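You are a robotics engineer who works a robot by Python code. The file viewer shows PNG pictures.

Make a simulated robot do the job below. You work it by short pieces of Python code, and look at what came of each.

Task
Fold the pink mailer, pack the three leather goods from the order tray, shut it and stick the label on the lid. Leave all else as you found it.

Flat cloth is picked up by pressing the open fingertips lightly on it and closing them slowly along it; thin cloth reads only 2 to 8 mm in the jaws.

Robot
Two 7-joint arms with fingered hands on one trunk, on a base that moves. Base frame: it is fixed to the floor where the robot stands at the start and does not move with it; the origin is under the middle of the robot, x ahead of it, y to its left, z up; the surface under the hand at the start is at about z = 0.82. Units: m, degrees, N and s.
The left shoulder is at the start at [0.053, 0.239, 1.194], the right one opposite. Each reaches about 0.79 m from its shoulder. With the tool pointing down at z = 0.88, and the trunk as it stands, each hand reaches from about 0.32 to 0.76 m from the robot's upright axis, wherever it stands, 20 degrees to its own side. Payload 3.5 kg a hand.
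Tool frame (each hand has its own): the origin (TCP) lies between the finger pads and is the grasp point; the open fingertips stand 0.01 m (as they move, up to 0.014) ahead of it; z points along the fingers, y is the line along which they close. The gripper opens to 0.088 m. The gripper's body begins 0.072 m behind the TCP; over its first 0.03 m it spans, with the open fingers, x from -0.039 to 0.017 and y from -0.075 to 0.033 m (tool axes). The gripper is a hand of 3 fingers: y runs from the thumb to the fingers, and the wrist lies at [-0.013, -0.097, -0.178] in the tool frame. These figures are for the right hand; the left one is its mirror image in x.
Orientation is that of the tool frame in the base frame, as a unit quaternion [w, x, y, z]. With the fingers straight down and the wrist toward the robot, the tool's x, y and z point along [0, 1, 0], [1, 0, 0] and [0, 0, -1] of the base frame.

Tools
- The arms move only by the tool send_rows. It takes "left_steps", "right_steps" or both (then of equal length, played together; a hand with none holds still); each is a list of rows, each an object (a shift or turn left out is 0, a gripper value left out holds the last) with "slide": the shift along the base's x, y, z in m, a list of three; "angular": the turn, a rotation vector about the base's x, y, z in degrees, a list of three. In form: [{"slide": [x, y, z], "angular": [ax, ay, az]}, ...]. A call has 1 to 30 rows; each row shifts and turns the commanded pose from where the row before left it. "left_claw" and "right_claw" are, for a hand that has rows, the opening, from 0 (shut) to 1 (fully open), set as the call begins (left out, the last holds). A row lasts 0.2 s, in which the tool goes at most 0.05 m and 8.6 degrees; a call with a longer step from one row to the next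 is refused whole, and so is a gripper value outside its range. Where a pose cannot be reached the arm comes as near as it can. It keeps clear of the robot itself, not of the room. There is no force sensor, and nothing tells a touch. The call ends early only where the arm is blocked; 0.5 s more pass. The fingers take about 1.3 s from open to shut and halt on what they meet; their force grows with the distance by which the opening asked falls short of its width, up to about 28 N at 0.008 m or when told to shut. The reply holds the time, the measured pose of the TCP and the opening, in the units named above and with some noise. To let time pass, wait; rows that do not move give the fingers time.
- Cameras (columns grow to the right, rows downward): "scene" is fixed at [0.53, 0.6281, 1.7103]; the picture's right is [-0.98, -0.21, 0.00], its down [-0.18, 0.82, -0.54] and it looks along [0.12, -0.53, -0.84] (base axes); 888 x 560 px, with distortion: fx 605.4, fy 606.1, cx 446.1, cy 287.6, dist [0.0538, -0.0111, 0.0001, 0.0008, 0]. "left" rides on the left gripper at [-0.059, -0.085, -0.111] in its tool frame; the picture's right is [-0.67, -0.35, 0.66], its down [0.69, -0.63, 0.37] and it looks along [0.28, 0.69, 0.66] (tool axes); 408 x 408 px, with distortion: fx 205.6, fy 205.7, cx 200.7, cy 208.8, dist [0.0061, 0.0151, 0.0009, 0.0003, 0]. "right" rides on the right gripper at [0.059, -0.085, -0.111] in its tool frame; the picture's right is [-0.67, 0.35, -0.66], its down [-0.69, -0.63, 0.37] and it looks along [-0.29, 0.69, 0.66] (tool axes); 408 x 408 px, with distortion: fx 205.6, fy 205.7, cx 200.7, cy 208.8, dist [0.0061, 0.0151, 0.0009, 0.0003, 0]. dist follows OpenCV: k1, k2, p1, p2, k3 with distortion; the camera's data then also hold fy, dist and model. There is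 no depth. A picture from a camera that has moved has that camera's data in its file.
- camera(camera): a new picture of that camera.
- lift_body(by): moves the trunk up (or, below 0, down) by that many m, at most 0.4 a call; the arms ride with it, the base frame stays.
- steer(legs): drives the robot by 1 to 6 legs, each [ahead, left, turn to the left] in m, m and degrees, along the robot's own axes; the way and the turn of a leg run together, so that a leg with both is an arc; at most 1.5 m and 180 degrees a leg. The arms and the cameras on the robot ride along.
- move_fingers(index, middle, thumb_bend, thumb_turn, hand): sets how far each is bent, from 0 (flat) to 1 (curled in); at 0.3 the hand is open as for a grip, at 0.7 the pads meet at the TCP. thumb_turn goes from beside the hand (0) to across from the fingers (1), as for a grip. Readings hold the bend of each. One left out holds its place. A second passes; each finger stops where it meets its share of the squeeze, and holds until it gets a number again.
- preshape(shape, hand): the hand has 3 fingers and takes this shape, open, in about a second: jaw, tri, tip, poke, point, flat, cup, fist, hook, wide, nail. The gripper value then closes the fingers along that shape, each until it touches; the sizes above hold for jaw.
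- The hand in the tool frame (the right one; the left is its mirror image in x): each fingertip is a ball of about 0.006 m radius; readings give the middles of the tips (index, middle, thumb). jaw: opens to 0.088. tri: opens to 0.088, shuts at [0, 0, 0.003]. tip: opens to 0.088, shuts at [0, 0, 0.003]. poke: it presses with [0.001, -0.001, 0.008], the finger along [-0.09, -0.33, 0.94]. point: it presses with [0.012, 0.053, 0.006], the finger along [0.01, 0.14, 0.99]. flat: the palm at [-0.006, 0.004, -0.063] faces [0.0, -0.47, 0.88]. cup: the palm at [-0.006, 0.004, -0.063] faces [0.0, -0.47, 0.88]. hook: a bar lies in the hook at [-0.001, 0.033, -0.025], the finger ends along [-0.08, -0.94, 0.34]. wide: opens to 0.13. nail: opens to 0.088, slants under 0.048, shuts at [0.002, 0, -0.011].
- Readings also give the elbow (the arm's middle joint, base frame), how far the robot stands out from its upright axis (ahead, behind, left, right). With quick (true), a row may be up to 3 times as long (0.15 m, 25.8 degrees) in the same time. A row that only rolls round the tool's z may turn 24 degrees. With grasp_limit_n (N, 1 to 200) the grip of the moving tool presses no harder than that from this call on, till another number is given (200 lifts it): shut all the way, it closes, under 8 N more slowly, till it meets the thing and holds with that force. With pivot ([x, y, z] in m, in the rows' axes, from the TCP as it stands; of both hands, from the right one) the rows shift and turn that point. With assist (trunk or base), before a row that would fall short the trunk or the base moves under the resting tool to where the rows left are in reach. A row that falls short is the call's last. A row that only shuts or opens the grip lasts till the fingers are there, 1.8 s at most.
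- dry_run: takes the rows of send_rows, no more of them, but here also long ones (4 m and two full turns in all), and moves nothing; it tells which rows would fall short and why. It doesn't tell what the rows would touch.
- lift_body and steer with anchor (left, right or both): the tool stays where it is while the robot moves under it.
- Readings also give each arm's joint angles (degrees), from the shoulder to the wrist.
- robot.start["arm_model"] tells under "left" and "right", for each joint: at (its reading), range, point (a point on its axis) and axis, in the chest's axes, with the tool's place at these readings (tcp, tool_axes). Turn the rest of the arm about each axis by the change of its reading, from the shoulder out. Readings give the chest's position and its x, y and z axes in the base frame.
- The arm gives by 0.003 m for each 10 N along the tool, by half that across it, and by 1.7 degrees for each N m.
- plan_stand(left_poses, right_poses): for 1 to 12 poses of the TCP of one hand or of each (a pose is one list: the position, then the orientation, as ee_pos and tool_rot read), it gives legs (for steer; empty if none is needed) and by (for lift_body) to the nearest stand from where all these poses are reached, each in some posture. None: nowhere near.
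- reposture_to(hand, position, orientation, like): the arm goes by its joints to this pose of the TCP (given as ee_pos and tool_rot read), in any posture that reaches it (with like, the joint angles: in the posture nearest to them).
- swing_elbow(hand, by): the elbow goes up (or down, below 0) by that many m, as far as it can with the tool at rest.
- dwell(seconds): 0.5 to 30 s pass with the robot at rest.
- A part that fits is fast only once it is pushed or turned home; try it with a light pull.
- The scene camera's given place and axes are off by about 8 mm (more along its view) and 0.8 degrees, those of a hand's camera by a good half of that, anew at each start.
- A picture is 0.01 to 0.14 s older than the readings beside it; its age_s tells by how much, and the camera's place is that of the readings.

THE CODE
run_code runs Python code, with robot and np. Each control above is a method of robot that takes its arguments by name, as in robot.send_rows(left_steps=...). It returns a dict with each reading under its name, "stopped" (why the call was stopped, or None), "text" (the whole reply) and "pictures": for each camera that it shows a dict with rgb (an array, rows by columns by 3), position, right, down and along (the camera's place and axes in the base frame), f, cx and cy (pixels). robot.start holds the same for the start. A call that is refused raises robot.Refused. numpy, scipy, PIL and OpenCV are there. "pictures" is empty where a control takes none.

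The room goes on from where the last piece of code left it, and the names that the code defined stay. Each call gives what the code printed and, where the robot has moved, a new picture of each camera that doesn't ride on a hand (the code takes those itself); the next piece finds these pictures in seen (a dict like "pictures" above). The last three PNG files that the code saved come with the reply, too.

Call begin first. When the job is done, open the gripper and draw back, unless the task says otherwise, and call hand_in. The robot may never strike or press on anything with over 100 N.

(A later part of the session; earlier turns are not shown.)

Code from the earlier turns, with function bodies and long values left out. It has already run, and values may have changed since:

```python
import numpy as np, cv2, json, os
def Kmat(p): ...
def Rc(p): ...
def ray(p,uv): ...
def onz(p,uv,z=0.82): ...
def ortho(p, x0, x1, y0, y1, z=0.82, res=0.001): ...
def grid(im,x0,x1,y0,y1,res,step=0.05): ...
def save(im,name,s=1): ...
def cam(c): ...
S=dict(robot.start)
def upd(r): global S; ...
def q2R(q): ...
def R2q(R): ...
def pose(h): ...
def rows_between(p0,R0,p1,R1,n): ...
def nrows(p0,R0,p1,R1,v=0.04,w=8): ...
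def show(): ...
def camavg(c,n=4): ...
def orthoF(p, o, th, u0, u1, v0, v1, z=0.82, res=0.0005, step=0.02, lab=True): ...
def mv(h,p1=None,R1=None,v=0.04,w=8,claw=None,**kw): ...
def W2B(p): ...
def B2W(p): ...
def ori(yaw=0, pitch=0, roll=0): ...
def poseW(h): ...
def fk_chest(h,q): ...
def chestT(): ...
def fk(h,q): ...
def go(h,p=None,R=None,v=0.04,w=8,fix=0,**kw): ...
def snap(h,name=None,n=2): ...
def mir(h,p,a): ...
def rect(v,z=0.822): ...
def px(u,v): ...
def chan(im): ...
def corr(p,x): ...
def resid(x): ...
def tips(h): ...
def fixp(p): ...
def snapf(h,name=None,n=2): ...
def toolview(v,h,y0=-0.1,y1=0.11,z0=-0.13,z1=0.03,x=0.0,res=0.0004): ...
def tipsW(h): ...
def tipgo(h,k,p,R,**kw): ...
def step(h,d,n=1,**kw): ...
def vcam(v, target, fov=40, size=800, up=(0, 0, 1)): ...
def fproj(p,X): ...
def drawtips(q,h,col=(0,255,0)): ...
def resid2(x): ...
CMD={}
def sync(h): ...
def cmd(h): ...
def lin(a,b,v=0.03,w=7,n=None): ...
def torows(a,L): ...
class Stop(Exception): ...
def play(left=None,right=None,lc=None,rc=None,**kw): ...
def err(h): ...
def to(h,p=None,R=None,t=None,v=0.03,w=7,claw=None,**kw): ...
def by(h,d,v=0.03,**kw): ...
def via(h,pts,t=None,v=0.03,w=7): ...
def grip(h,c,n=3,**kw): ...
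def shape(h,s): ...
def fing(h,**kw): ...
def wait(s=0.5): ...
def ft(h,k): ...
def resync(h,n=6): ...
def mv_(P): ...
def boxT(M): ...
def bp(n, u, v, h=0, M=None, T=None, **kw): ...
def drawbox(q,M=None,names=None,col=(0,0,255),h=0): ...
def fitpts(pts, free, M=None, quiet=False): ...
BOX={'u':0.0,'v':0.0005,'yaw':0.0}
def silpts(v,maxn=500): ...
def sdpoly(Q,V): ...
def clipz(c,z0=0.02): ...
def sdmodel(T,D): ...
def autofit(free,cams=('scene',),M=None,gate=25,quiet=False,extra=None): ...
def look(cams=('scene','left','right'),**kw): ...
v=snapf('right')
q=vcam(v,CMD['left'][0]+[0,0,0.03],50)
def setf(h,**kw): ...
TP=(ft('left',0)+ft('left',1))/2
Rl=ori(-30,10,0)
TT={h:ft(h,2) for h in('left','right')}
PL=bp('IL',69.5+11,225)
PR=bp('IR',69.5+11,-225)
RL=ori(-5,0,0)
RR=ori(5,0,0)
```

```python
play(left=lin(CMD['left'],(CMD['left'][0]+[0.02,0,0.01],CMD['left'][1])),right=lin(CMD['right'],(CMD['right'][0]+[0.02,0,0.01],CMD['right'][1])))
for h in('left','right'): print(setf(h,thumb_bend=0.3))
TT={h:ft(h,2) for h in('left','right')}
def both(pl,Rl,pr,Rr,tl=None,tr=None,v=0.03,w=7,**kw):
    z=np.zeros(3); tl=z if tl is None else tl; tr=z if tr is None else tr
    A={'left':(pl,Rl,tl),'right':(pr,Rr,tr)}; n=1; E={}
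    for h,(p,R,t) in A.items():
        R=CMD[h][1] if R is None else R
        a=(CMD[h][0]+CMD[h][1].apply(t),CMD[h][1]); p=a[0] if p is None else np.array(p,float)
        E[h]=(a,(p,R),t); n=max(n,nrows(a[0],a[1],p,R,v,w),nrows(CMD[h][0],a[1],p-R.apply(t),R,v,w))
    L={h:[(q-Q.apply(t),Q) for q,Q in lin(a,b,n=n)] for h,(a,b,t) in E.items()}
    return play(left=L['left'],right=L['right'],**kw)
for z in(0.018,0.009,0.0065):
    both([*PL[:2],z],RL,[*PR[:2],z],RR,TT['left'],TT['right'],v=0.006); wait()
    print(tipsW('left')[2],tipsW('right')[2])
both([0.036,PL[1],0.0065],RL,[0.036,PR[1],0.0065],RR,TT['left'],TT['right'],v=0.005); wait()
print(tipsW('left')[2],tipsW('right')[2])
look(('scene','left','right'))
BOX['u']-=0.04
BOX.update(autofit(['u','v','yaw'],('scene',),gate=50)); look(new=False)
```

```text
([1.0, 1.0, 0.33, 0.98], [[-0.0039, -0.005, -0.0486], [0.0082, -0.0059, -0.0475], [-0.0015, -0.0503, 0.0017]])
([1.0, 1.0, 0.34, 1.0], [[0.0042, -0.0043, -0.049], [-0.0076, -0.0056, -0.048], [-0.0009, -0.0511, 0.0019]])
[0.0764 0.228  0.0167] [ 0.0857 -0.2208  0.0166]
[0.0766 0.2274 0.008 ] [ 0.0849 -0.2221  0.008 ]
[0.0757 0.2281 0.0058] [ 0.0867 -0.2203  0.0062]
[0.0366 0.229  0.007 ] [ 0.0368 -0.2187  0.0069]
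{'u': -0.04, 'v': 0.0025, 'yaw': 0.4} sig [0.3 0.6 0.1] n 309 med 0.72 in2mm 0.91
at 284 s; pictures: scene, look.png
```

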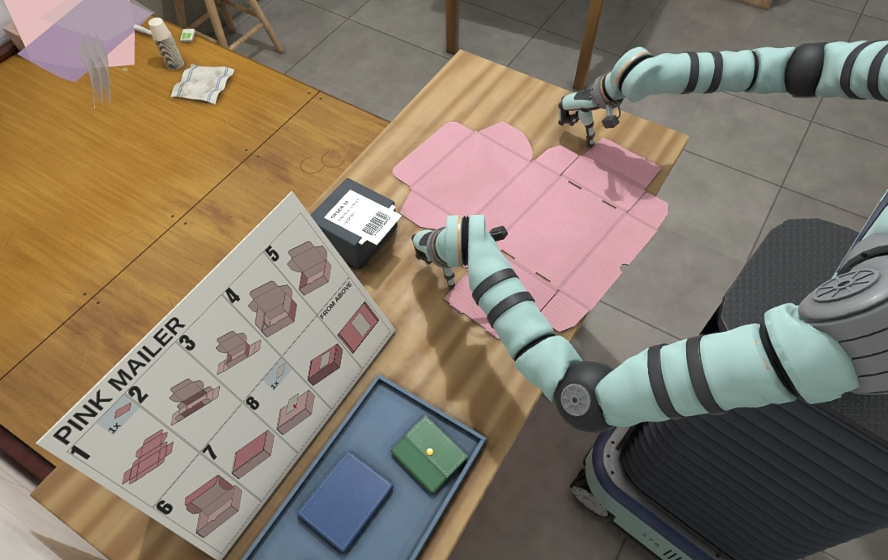

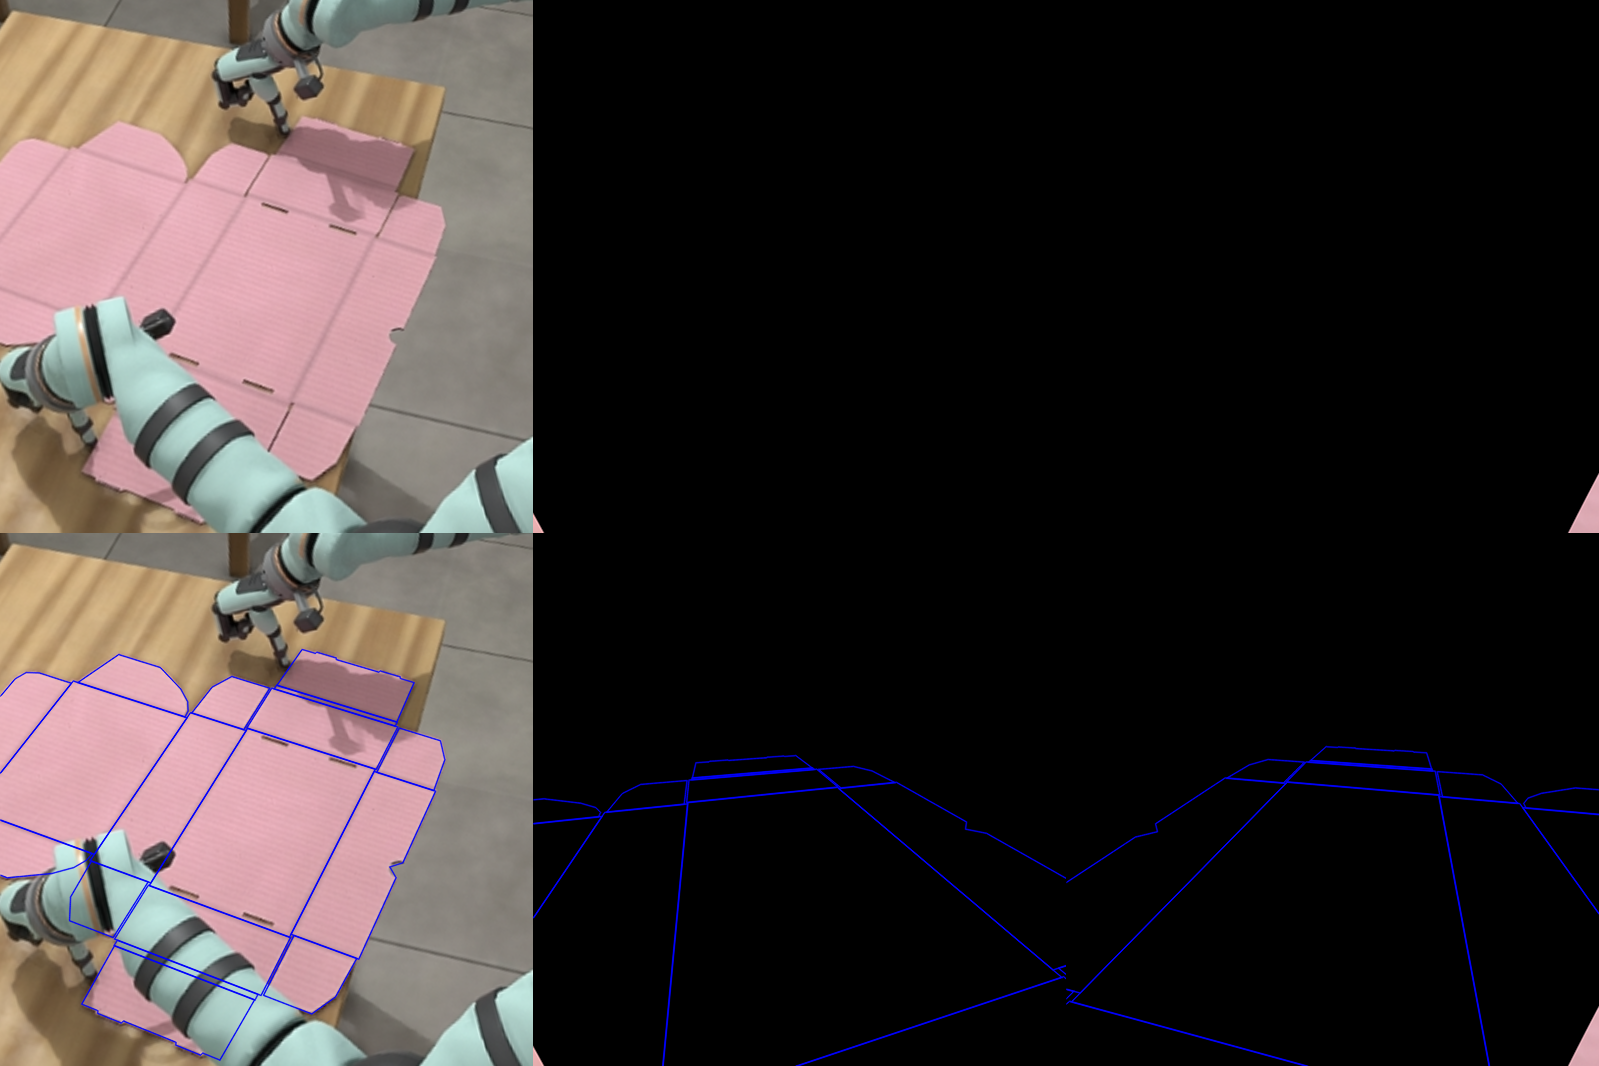

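```python
both([0.045,PL[1],0.07],RL,[0.045,PR[1],0.07],RR,TT['left'],TT['right'])
shape('left','jaw'); grip('left',0.8)
shape('right','nail'); grip('right',0.5,6); print(setf('right',index=0.1,middle=0.1))
to('left',[0.0,0.12,0.08],ori(-40,0,0))
HOLD=bp('floor',15,45)
to('left',[*HOLD[:2],0.04],ori(-75,0,0)); to('left',[*HOLD[:2],0.018]); to('left',[*HOLD[:2],0.0085],v=0.005); wait()
print(err('left'),tipsW('left'),S['left_joint angles'])
TN=np.array([0.0003,-0.0285,-0.0113]); print(ft('right',2))
Rr=ori(0,15,0)
to('right',[-0.10,-0.15,0.08],Rr,t=TN)
P=bp('F',-142,-55)
to('right',[P[0]-0.02,P[1],0.05],Rr,t=TN)
to('right',[P[0]-0.02,P[1],0.0],Rr,t=TN,v=0.015); wait()
print(tipsW('right'),S['right_joint angles'])
look(('scene','right'),target=P+[0.02,0,0],fov={'scene':20,'right':80},tipsd=True)
```

```text
([0.1, 0.1, 0.38, 1.0], [[0.0083, 0.0708, -0.0103], [-0.0098, 0.0771, -0.0063], [0.0012, -0.0295, -0.0107]])
(array([-0.3, -3.8,  2.9]), array([-0.6, -0.4, -0.1])) [[-0.0194  0.0022  0.0083]
 [-0.0058  0.0066  0.009 ]
 [-0.0366  0.0849  0.007 ]] [40.2, 29.8, -33.2, 86.3, 90.2, -81.6, -16.6]
[ 0.0012 -0.0295 -0.0107]
[[-0.1053 -0.0447  0.0254]
 [-0.0981 -0.0628  0.0233]
 [-0.2018 -0.0535 -0.0001]] [25.7, 18.0, -69.5, 117.1, 12.1, -116.0, 113.3]
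at 307 s; pictures: scene, look.png
```

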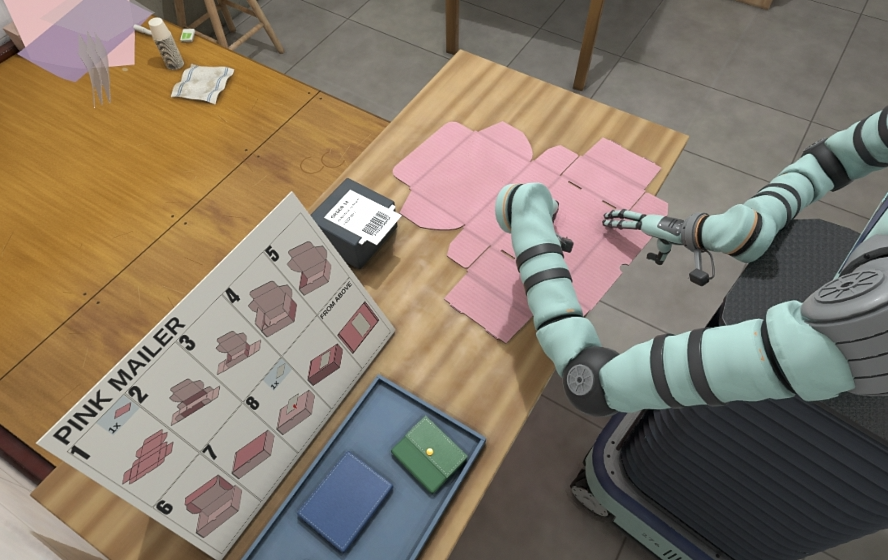

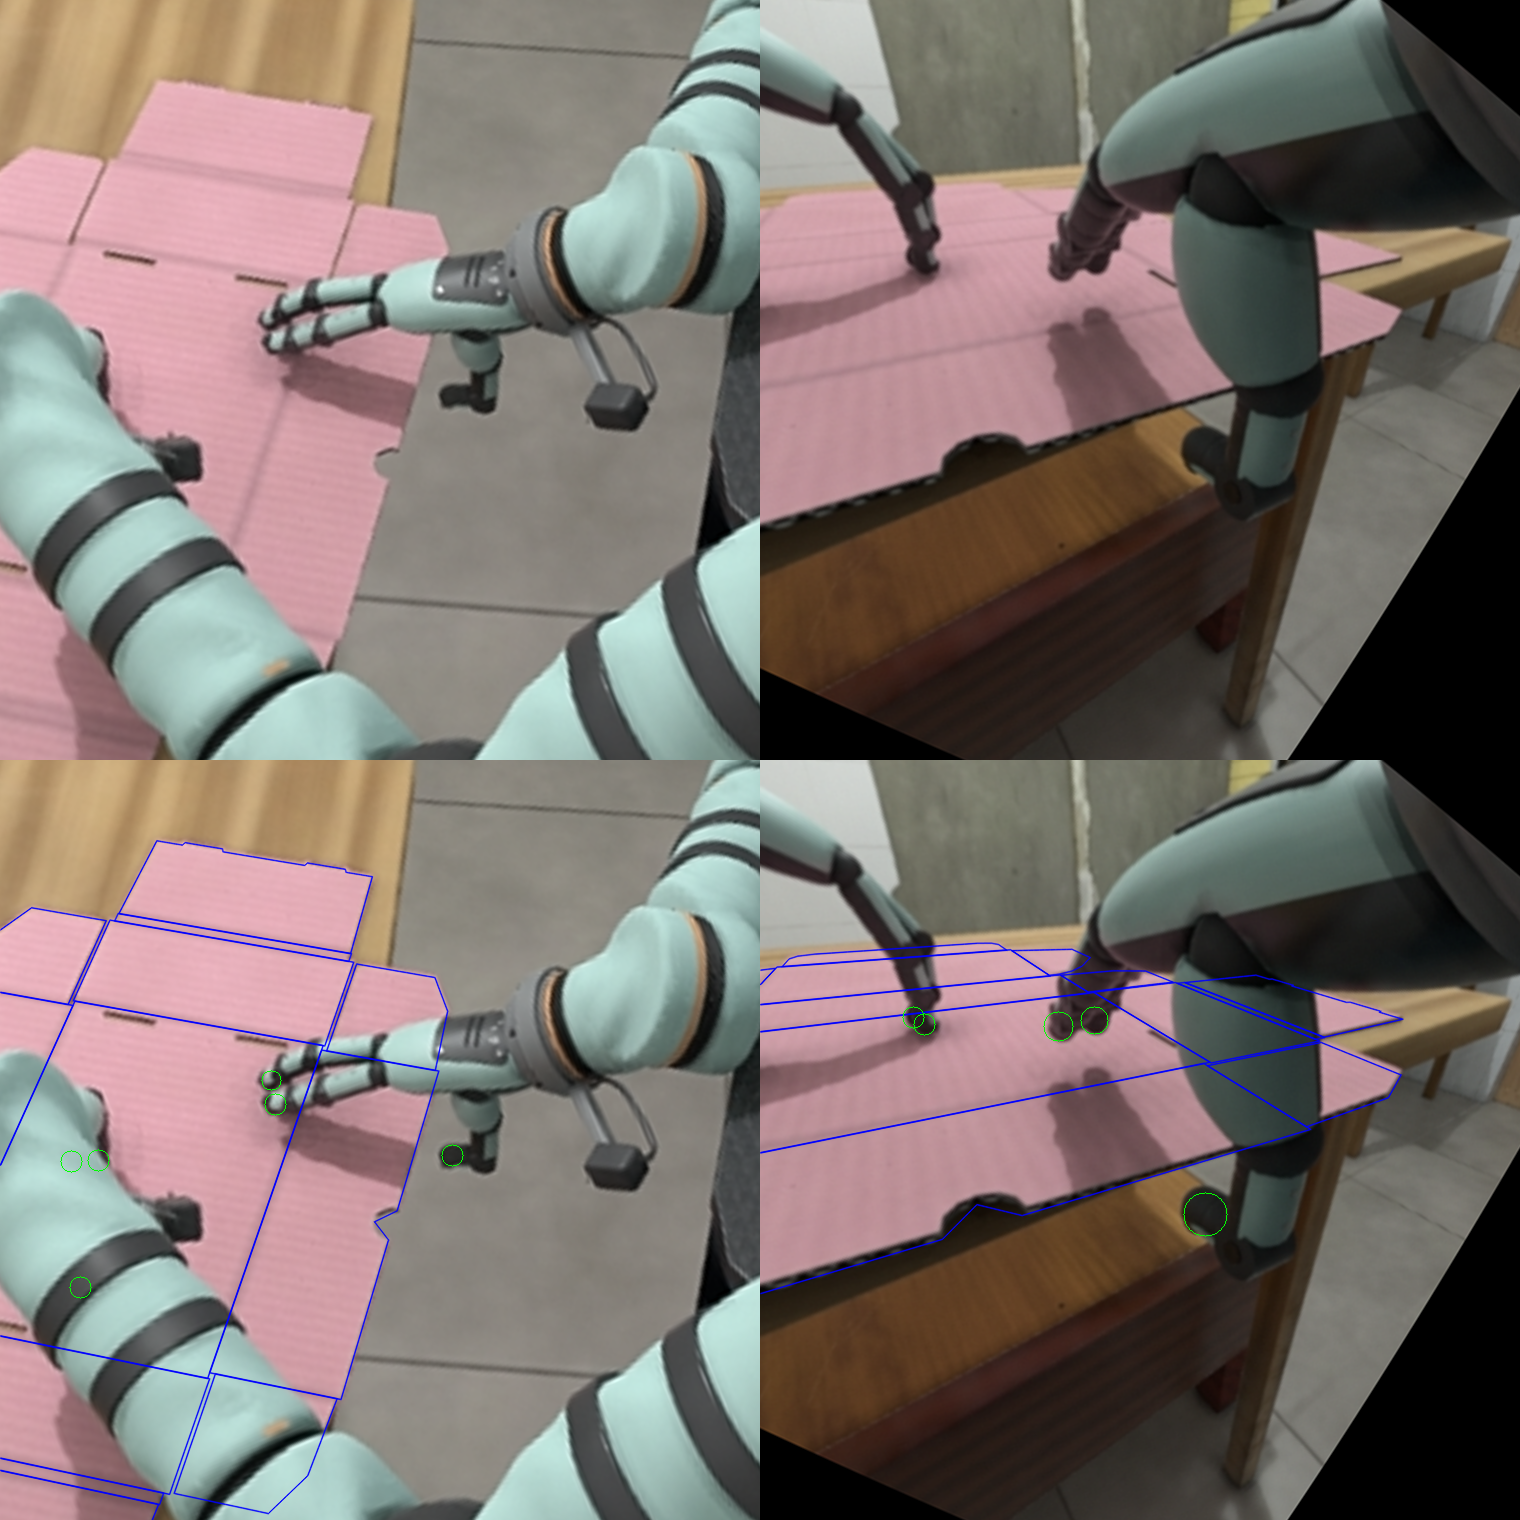

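```python
TN=np.array([0.0006,-0.029,-0.011])
to('right',[P[0]-0.02,P[1],-0.010],Rr,t=TN,v=0.01)
to('right',[P[0]+0.005,P[1],-0.010],Rr,t=TN,v=0.008)
pts=[(bp('F',-137+min(th,45)/45*7,-55,-7,F=th),Rr) for th in range(0,46,5)]
play(right=via('right',pts,t=TN)); wait()
look(('scene','right'),target=bp('F',-100,-20,0,F=45),fov={'scene':20,'right':90},tipsd=True)
BOX['F']=45; print(err('right'),S['right_fingertips'][2])
o=autofit(['u','v','yaw','F'],('scene',)); BOX.update(o)
look(('scene','right'),target=bp('F',-100,-20,0,F=45),fov={'scene':20,'right':90},tipsd=True,new=False)
```

```text
(array([-1.7,  0.2, -3.7]), array([-0.1, -0.3, -0. ])) [-0.0003, -0.0316, -0.0109]
{'u': -0.0348, 'v': 0.0051, 'yaw': 2.4, 'F': 31.8} sig [0.4 0.5 0.1 1.3] n 299 med 0.8 in2mm 0.85
at 312 s; pictures: scene, look.png
```

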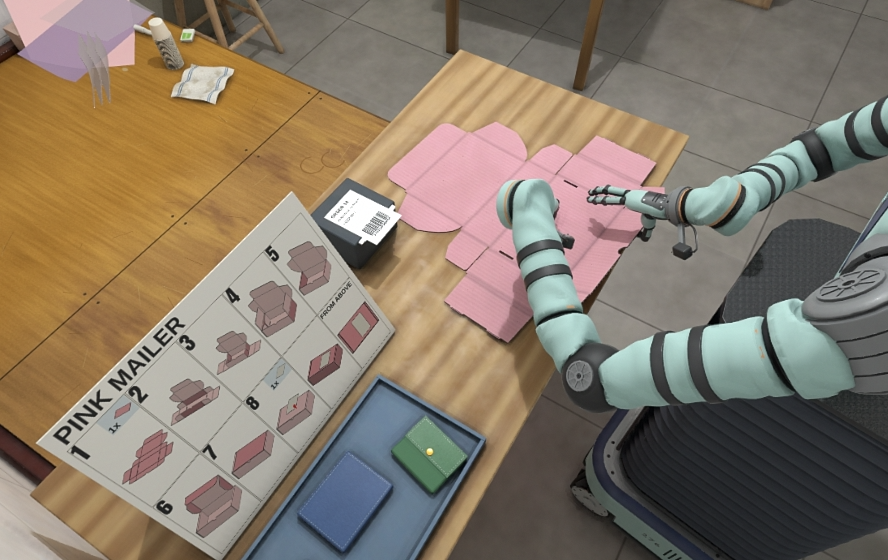

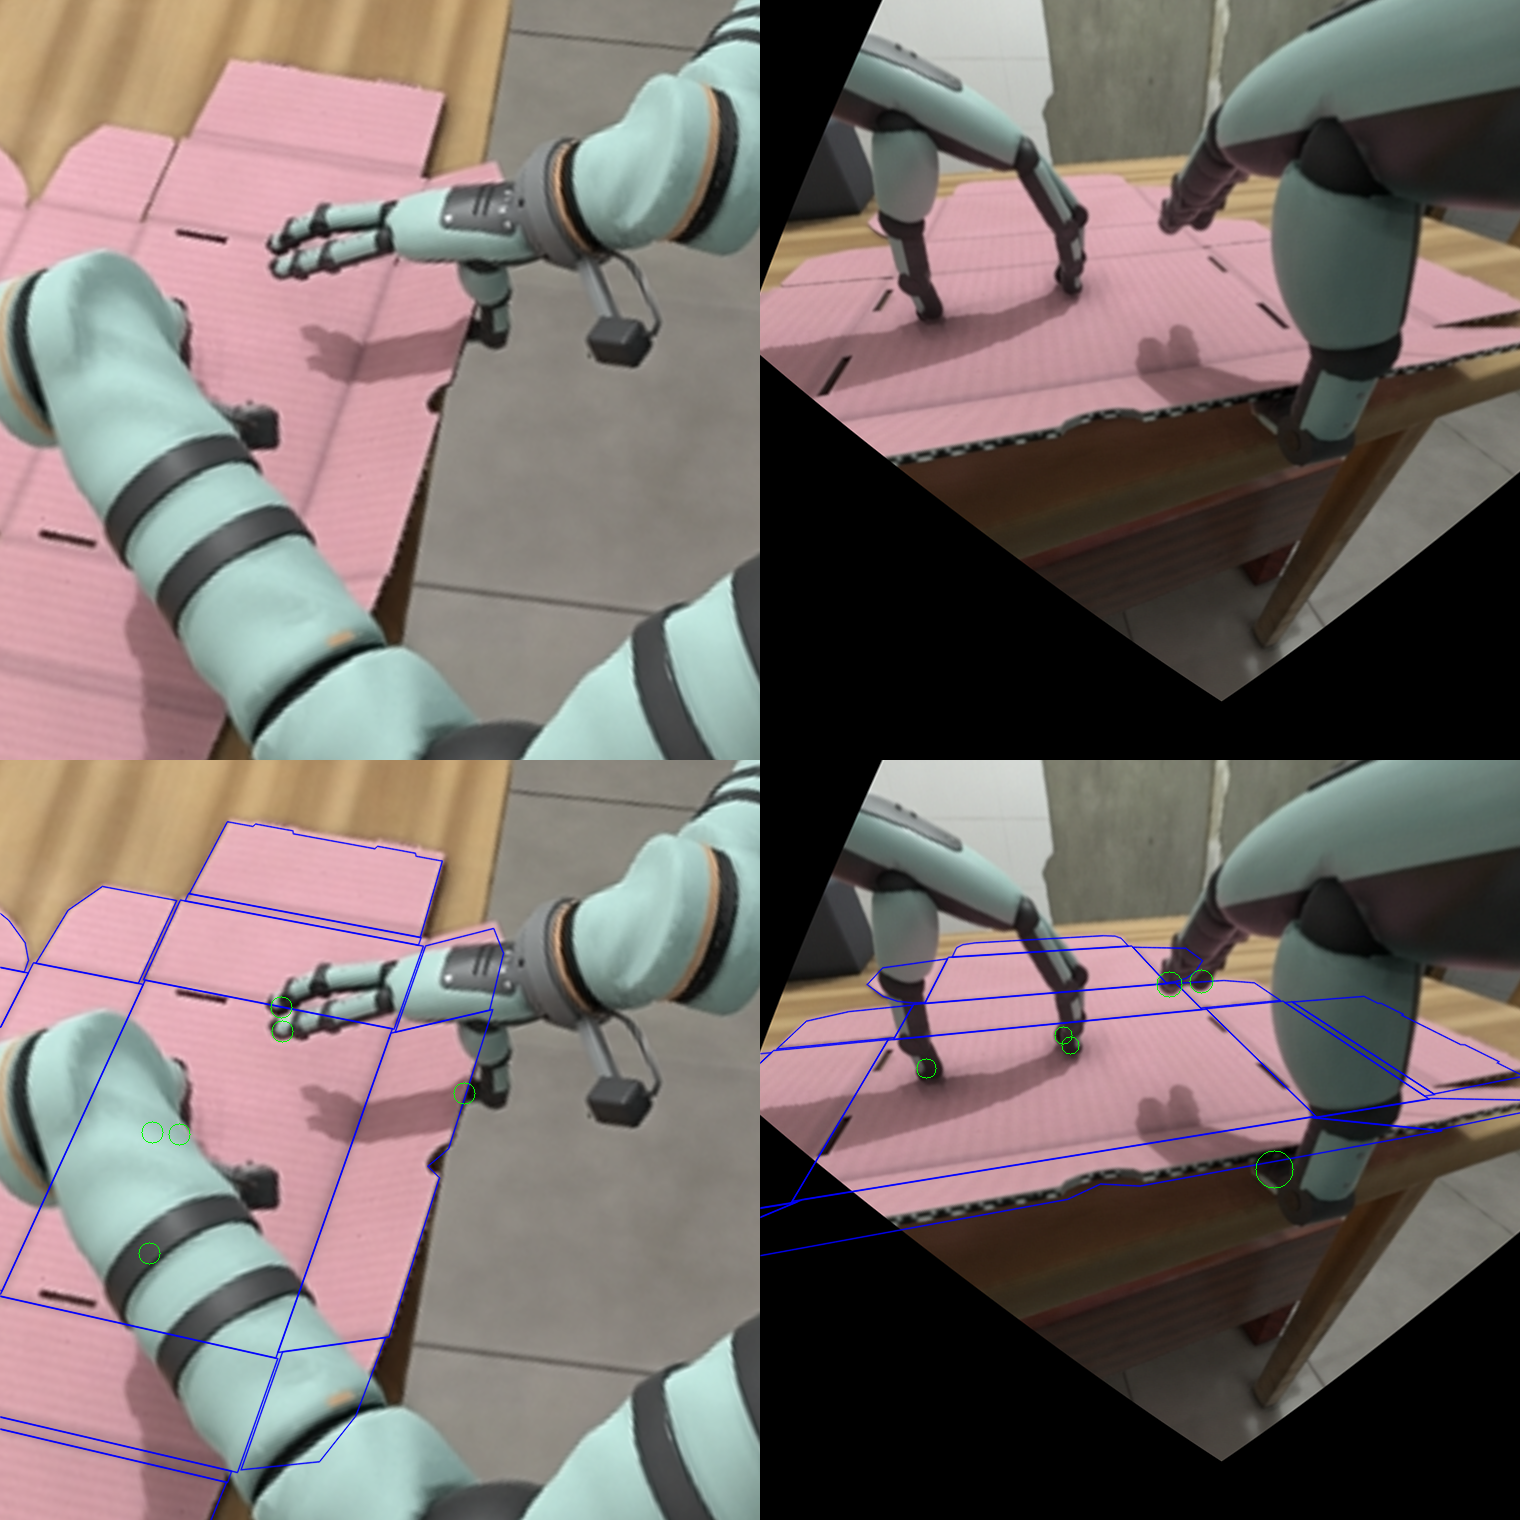

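```python
print(err('left'),tipsW('left'),err('right'),tipsW('right')[2])
M=dict(BOX); M.update(ry=2,z=0.003,B=2,rx=0)
o=autofit(['u','v','yaw','F','ry','z','B','rx'],('scene','right'),M=M)
M.update(o); B0=dict(BOX); BOX=M
look(('scene','right'),target=bp('F',-100,-20,0,F=45),fov={'scene':26,'right':100},tipsd=True,new=False)
BOX=B0
```

```text
(array([-0.1, -4.7,  5.9]), array([ 0.1, -0.1,  0.1])) [[-0.0194  0.0026  0.0109]
 [-0.0053  0.0061  0.0112]
 [-0.0326  0.0818  0.011 ]] (array([-1.7,  0.2, -3.7]), array([-0.1, -0.3, -0. ])) [-0.1624 -0.054   0.031 ]
{'u': -0.0354, 'v': 0.0062, 'yaw': 2.2, 'F': 29.2, 'ry': 2.0, 'z': 0.0035, 'B': 2.0, 'rx': -0.3} sig [0.4 0.4 0.1 0.8 0.3 0.3 0.4 0.1] n 593 med 0.37 in2mm 0.96
at 312 s; pictures: look.png
```

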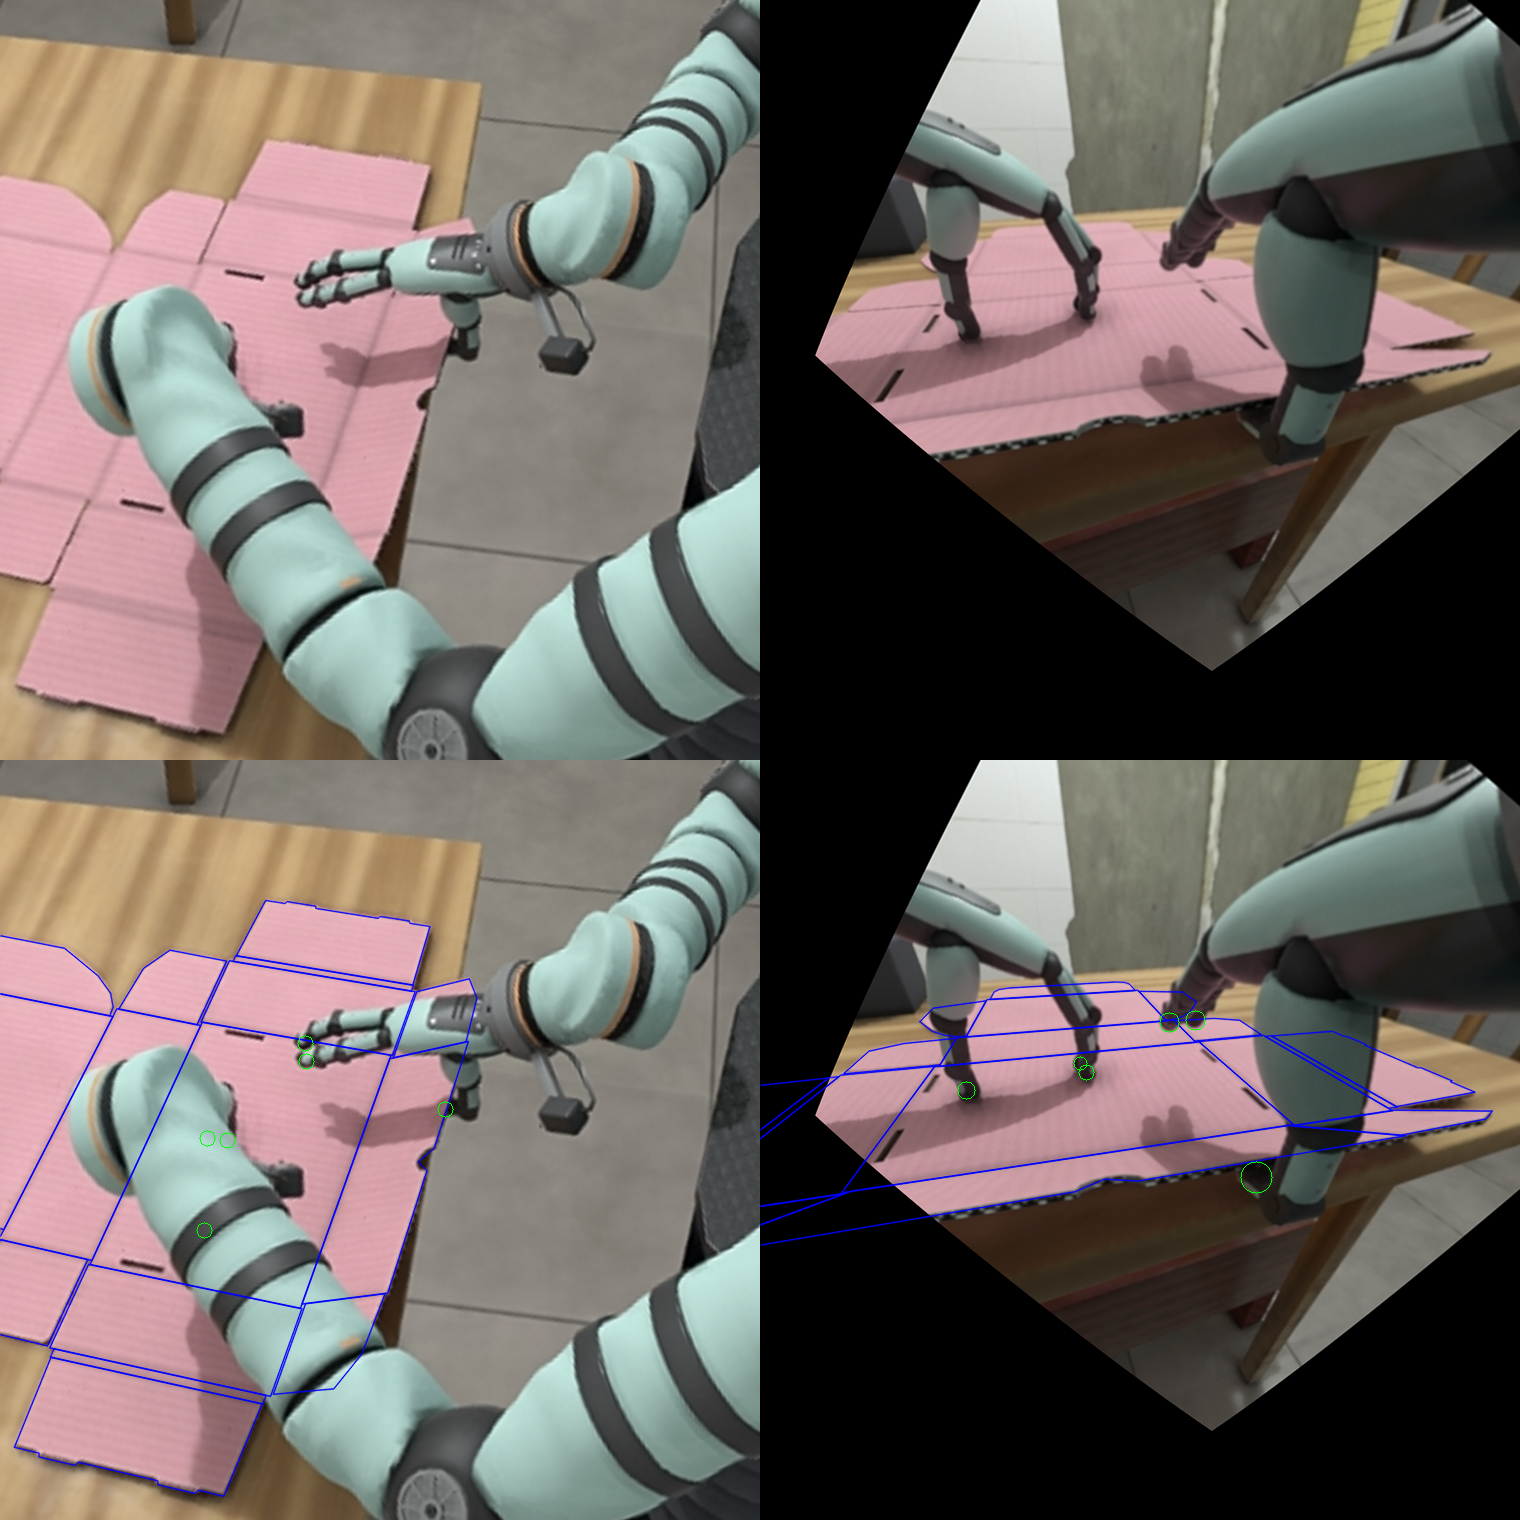

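```python
BOX.update(u=-0.0354,v=0.0062,yaw=2.2,F=0)
pts=[(bp('F',-138,-58,-7,F=th),Rr) for th in range(30,-4,-5)]
play(right=via('right',pts,t=TN)); wait(1)
look(('scene','right'),target=bp('F',-100,-20,0,F=45),fov={'scene':26,'right':100})
BOX['F']=10
BOX.update(autofit(['u','v','yaw','F'],('scene','right')))
print(err('left'),err('right'))
look(('scene','right'),target=bp('F',-100,-20,0,F=45),fov={'scene':26,'right':100},new=False)
```

```text
{'u': -0.0352, 'v': 0.0052, 'yaw': 2.3, 'F': 13.3} sig [0.3 0.4 0.1 0.6] n 552 med 0.69 in2mm 0.92
(array([ 0.7, -3.7,  3.5]), array([-0.1, -0.1,  0.1])) (array([-0.6,  1.3, -1.6]), array([-0.2,  0. ,  0.1]))
at 315 s; pictures: scene, look.png
```

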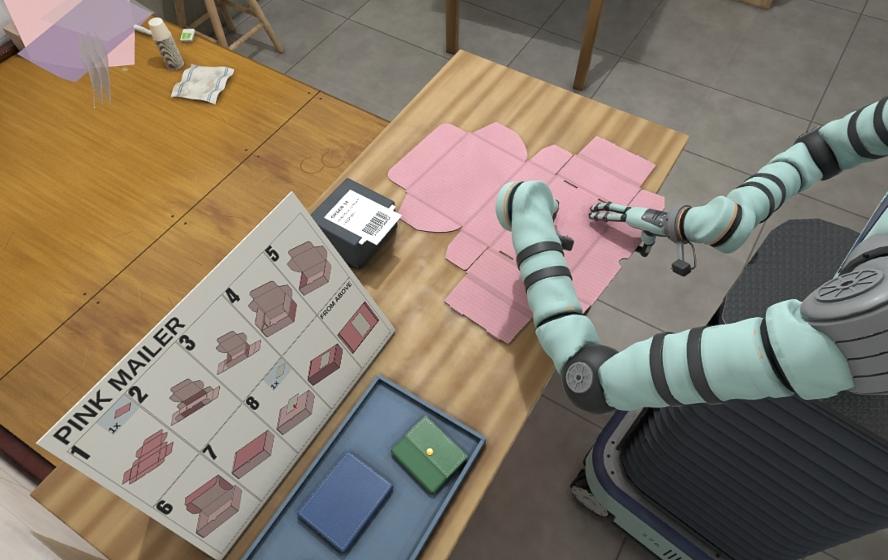

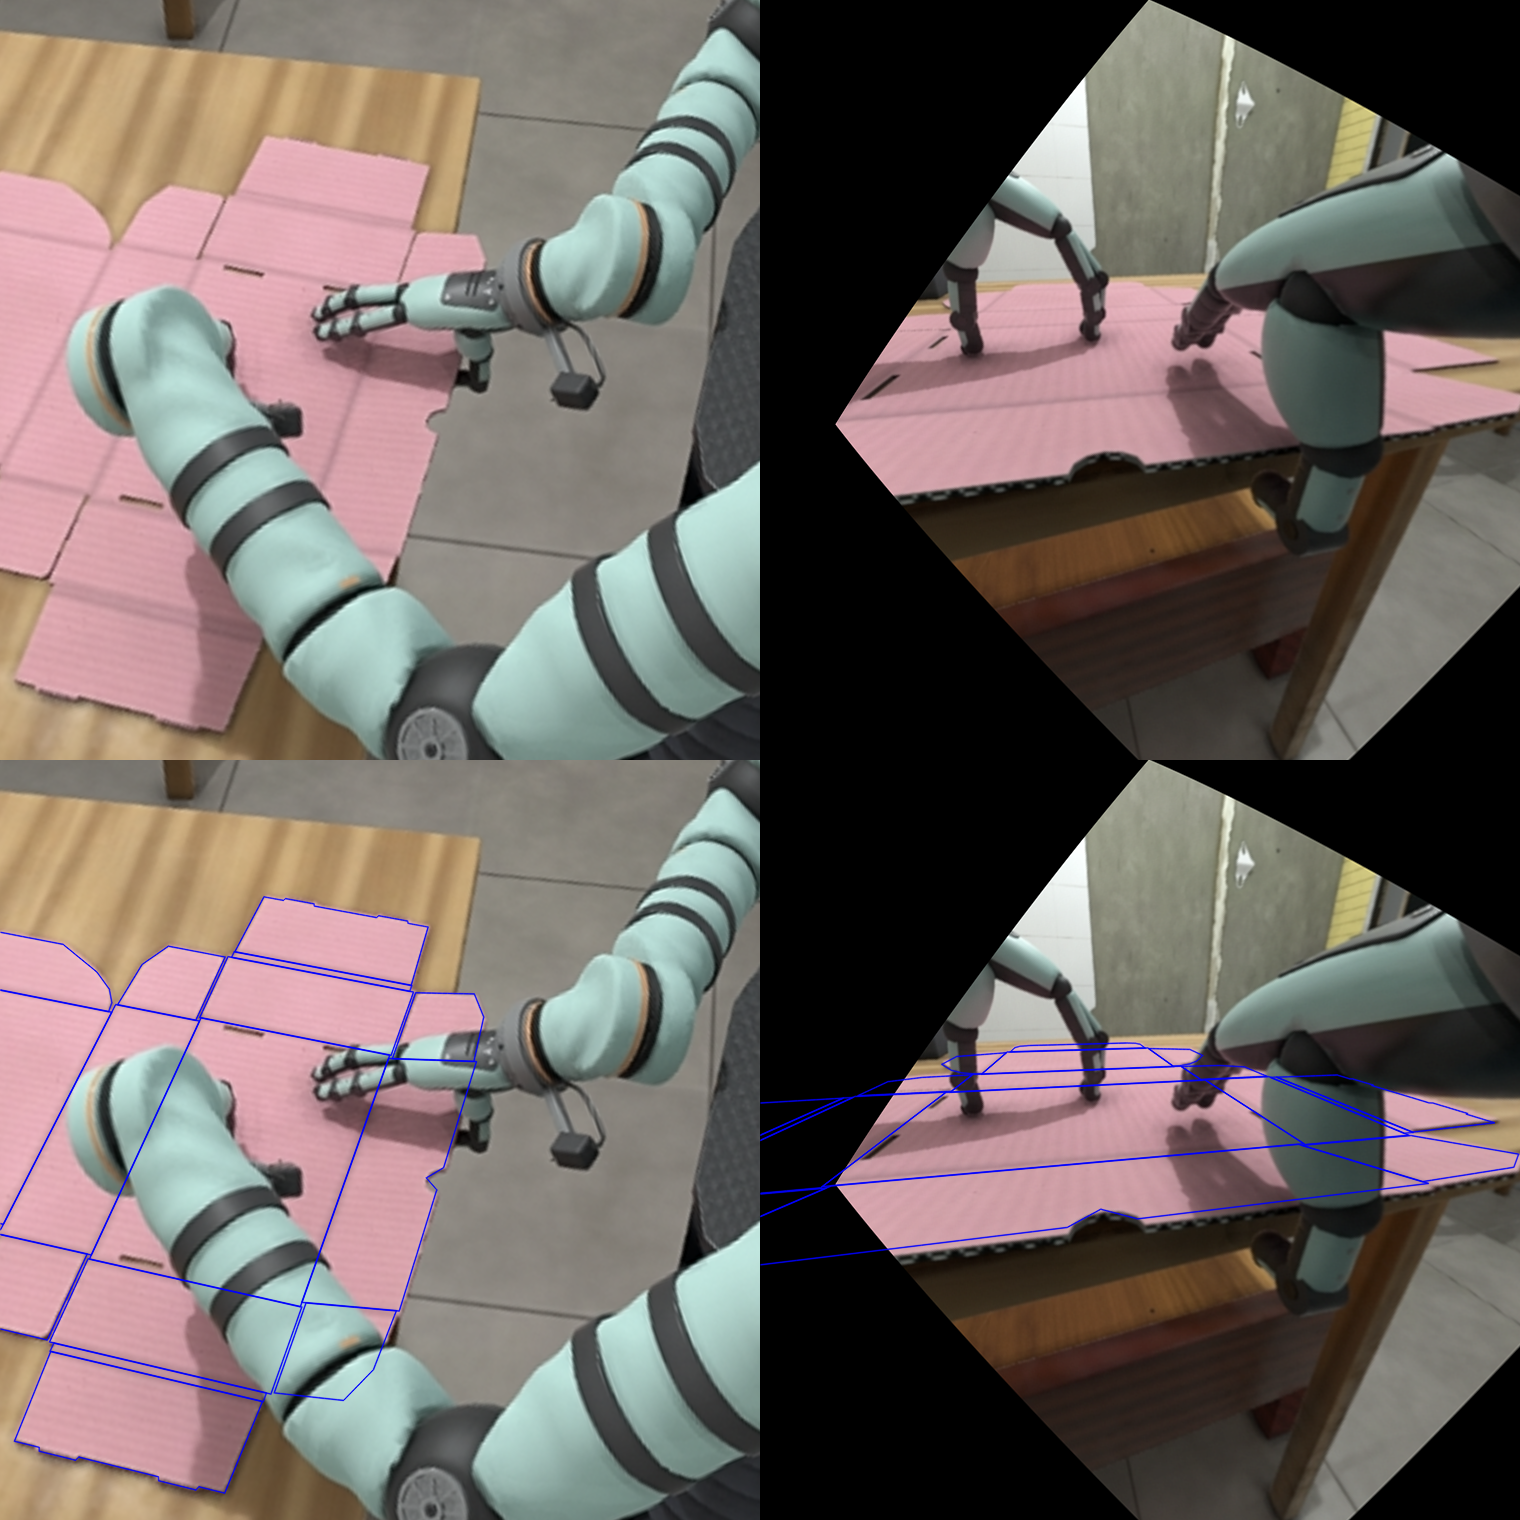

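```python
BOX['F']=12
by('left',[0,0,0.02]); wait(); print(err('left'))
HOLD=bp('floor',-35,40)
to('left',[*HOLD[:2],0.025],ori(-85,0,0)); wait(); print(err('left'))
to('left',[*HOLD[:2],0.007],v=0.005); wait()
print(err('left'),tipsW('left'),S['left_joint angles'])
def rad(th): return -137+np.clip((th-30)/50,0,1)*6
pts=[(bp('F',rad(th),-50,-7,F=th),Rr) for th in range(5,61,5)]
play(right=via('right',pts,t=TN)); wait(); print(err('left'),err('right'),ft('right',2))
look(('scene','right'),target=bp('F',-100,-20,0,F=45),fov={'scene':26,'right':100})
BOX['F']=55
BOX.update(autofit(['u','v','yaw','F'],('scene','right')))
look(('scene','right'),target=bp('F',-100,-20,0,F=45),fov={'scene':26,'right':100},new=False)
```

```text
(array([-0.9, -2.1,  0.5]), array([-0.1, -0. ,  0.1]))
(array([-1.6, -2.1, -0.2]), array([-0.2, -0.1,  0.3]))
(array([-1.3, -1.8,  4.1]), array([-0.6, -0.3,  0.3])) [[-0.0752  0.0012  0.0078]
 [-0.0599  0.0027  0.0087]
 [-0.0772  0.0836  0.0087]] [36.5, 32.0, -34.2, 94.0, 94.8, -86.1, -19.8]
(array([ 0.6, -2.4,  5.2]), array([-0.7, -0.3,  0.2])) (array([ 0.9,  0.9, -0.1]), array([-0.3, -0.3,  0. ])) [-0.0004 -0.0308 -0.0106]
{'u': -0.0337, 'v': 0.0046, 'yaw': 2.9, 'F': 55.0} sig [  0.4   0.4   0.1 199. ] n 513 med 0.56 in2mm 0.95
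at 322 s; pictures: scene, look.png
```

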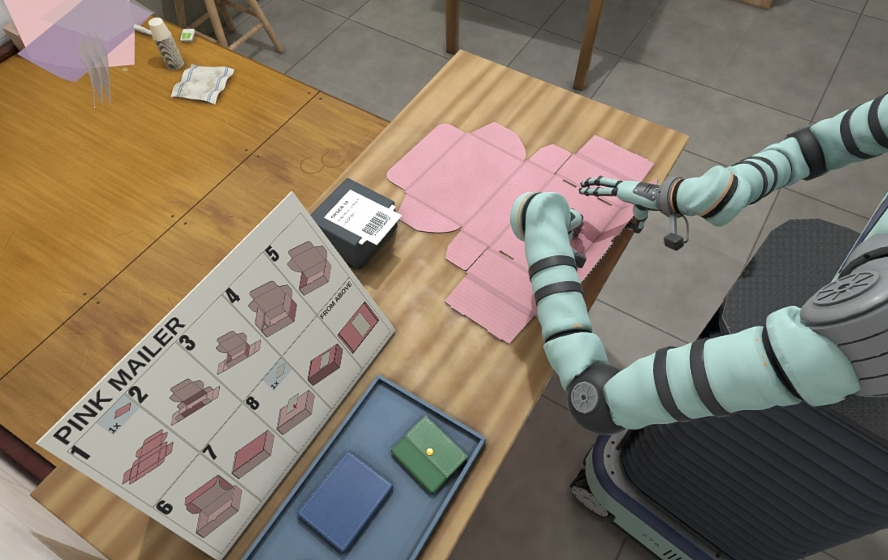

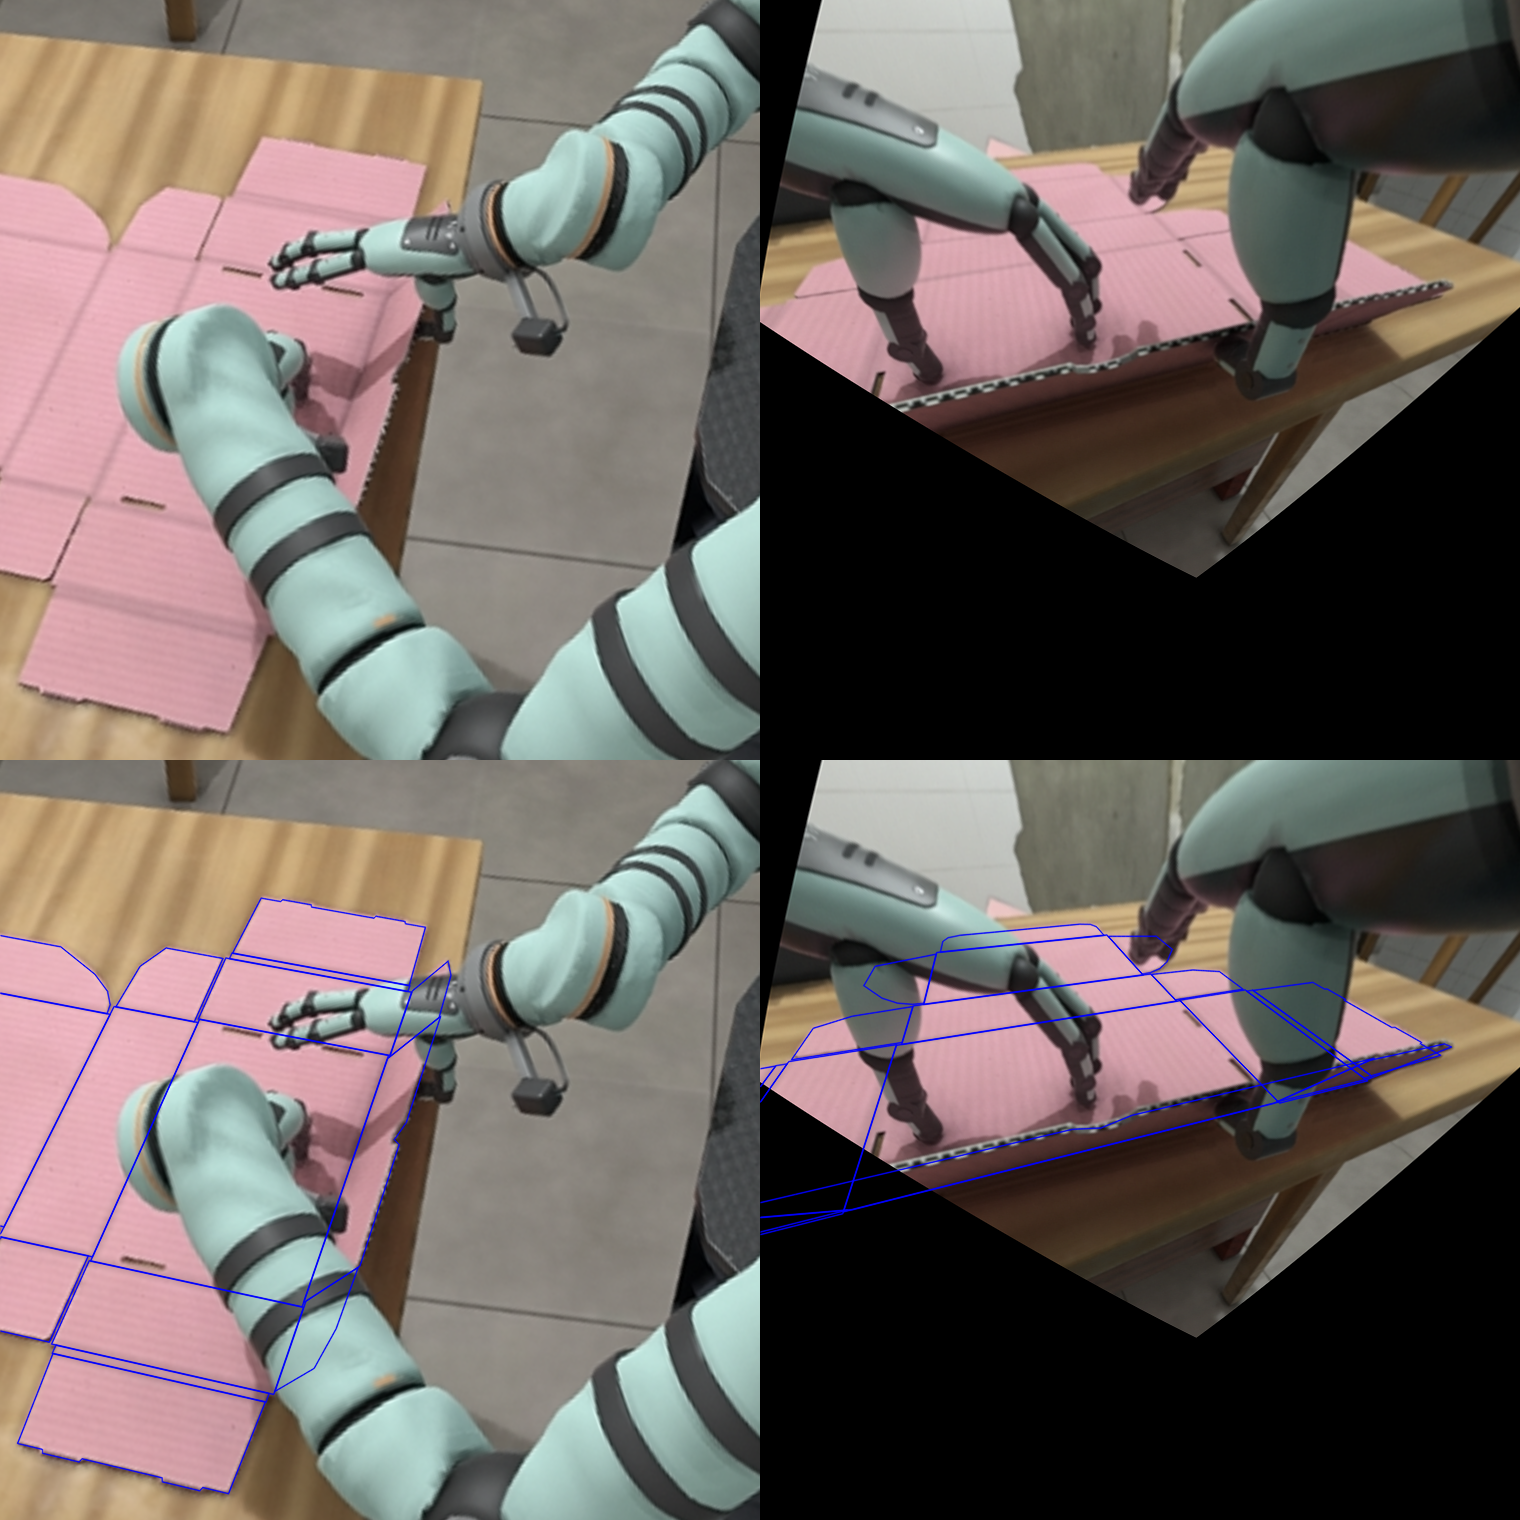

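```python
pts=[(bp('F',rad(th),-50,-7,F=th),Rr) for th in range(65,96,5)]
play(right=via('right',pts,t=TN)); wait(); print(err('left'),err('right'),ft('right',2))
look(('scene','right'),target=bp('F',-100,-20,0,F=90),fov={'scene':26,'right':100})
BOX['F']=92
BOX.update(autofit(['u','v','yaw'],('scene',)))
look(('scene','right'),target=bp('F',-100,-20,0,F=90),fov={'scene':26,'right':100},new=False,name='a.png')
pts=[(bp('F',rad(th),-50,-7,F=th),Rr) for th in range(90,45,-5)]
play(right=via('right',pts,t=TN)); wait(1)
BOX['F']=70
look(('scene','right'),target=bp('F',-100,-20,0,F=90),fov={'scene':26,'right':100})
```

```text
(array([ 0.7, -3. ,  3.7]), array([-0.8, -0.2, -0.2])) (array([-1. ,  0.4,  0.4]), array([-0.1, -0. , -0. ])) [ 0.0004 -0.0304 -0.011 ]
{'u': -0.03, 'v': 0.0056, 'yaw': 4.4} sig [0.4 0.4 0.1] n 274 med 0.71 in2mm 0.97
at 328 s; pictures: scene, a.png, look.png
```

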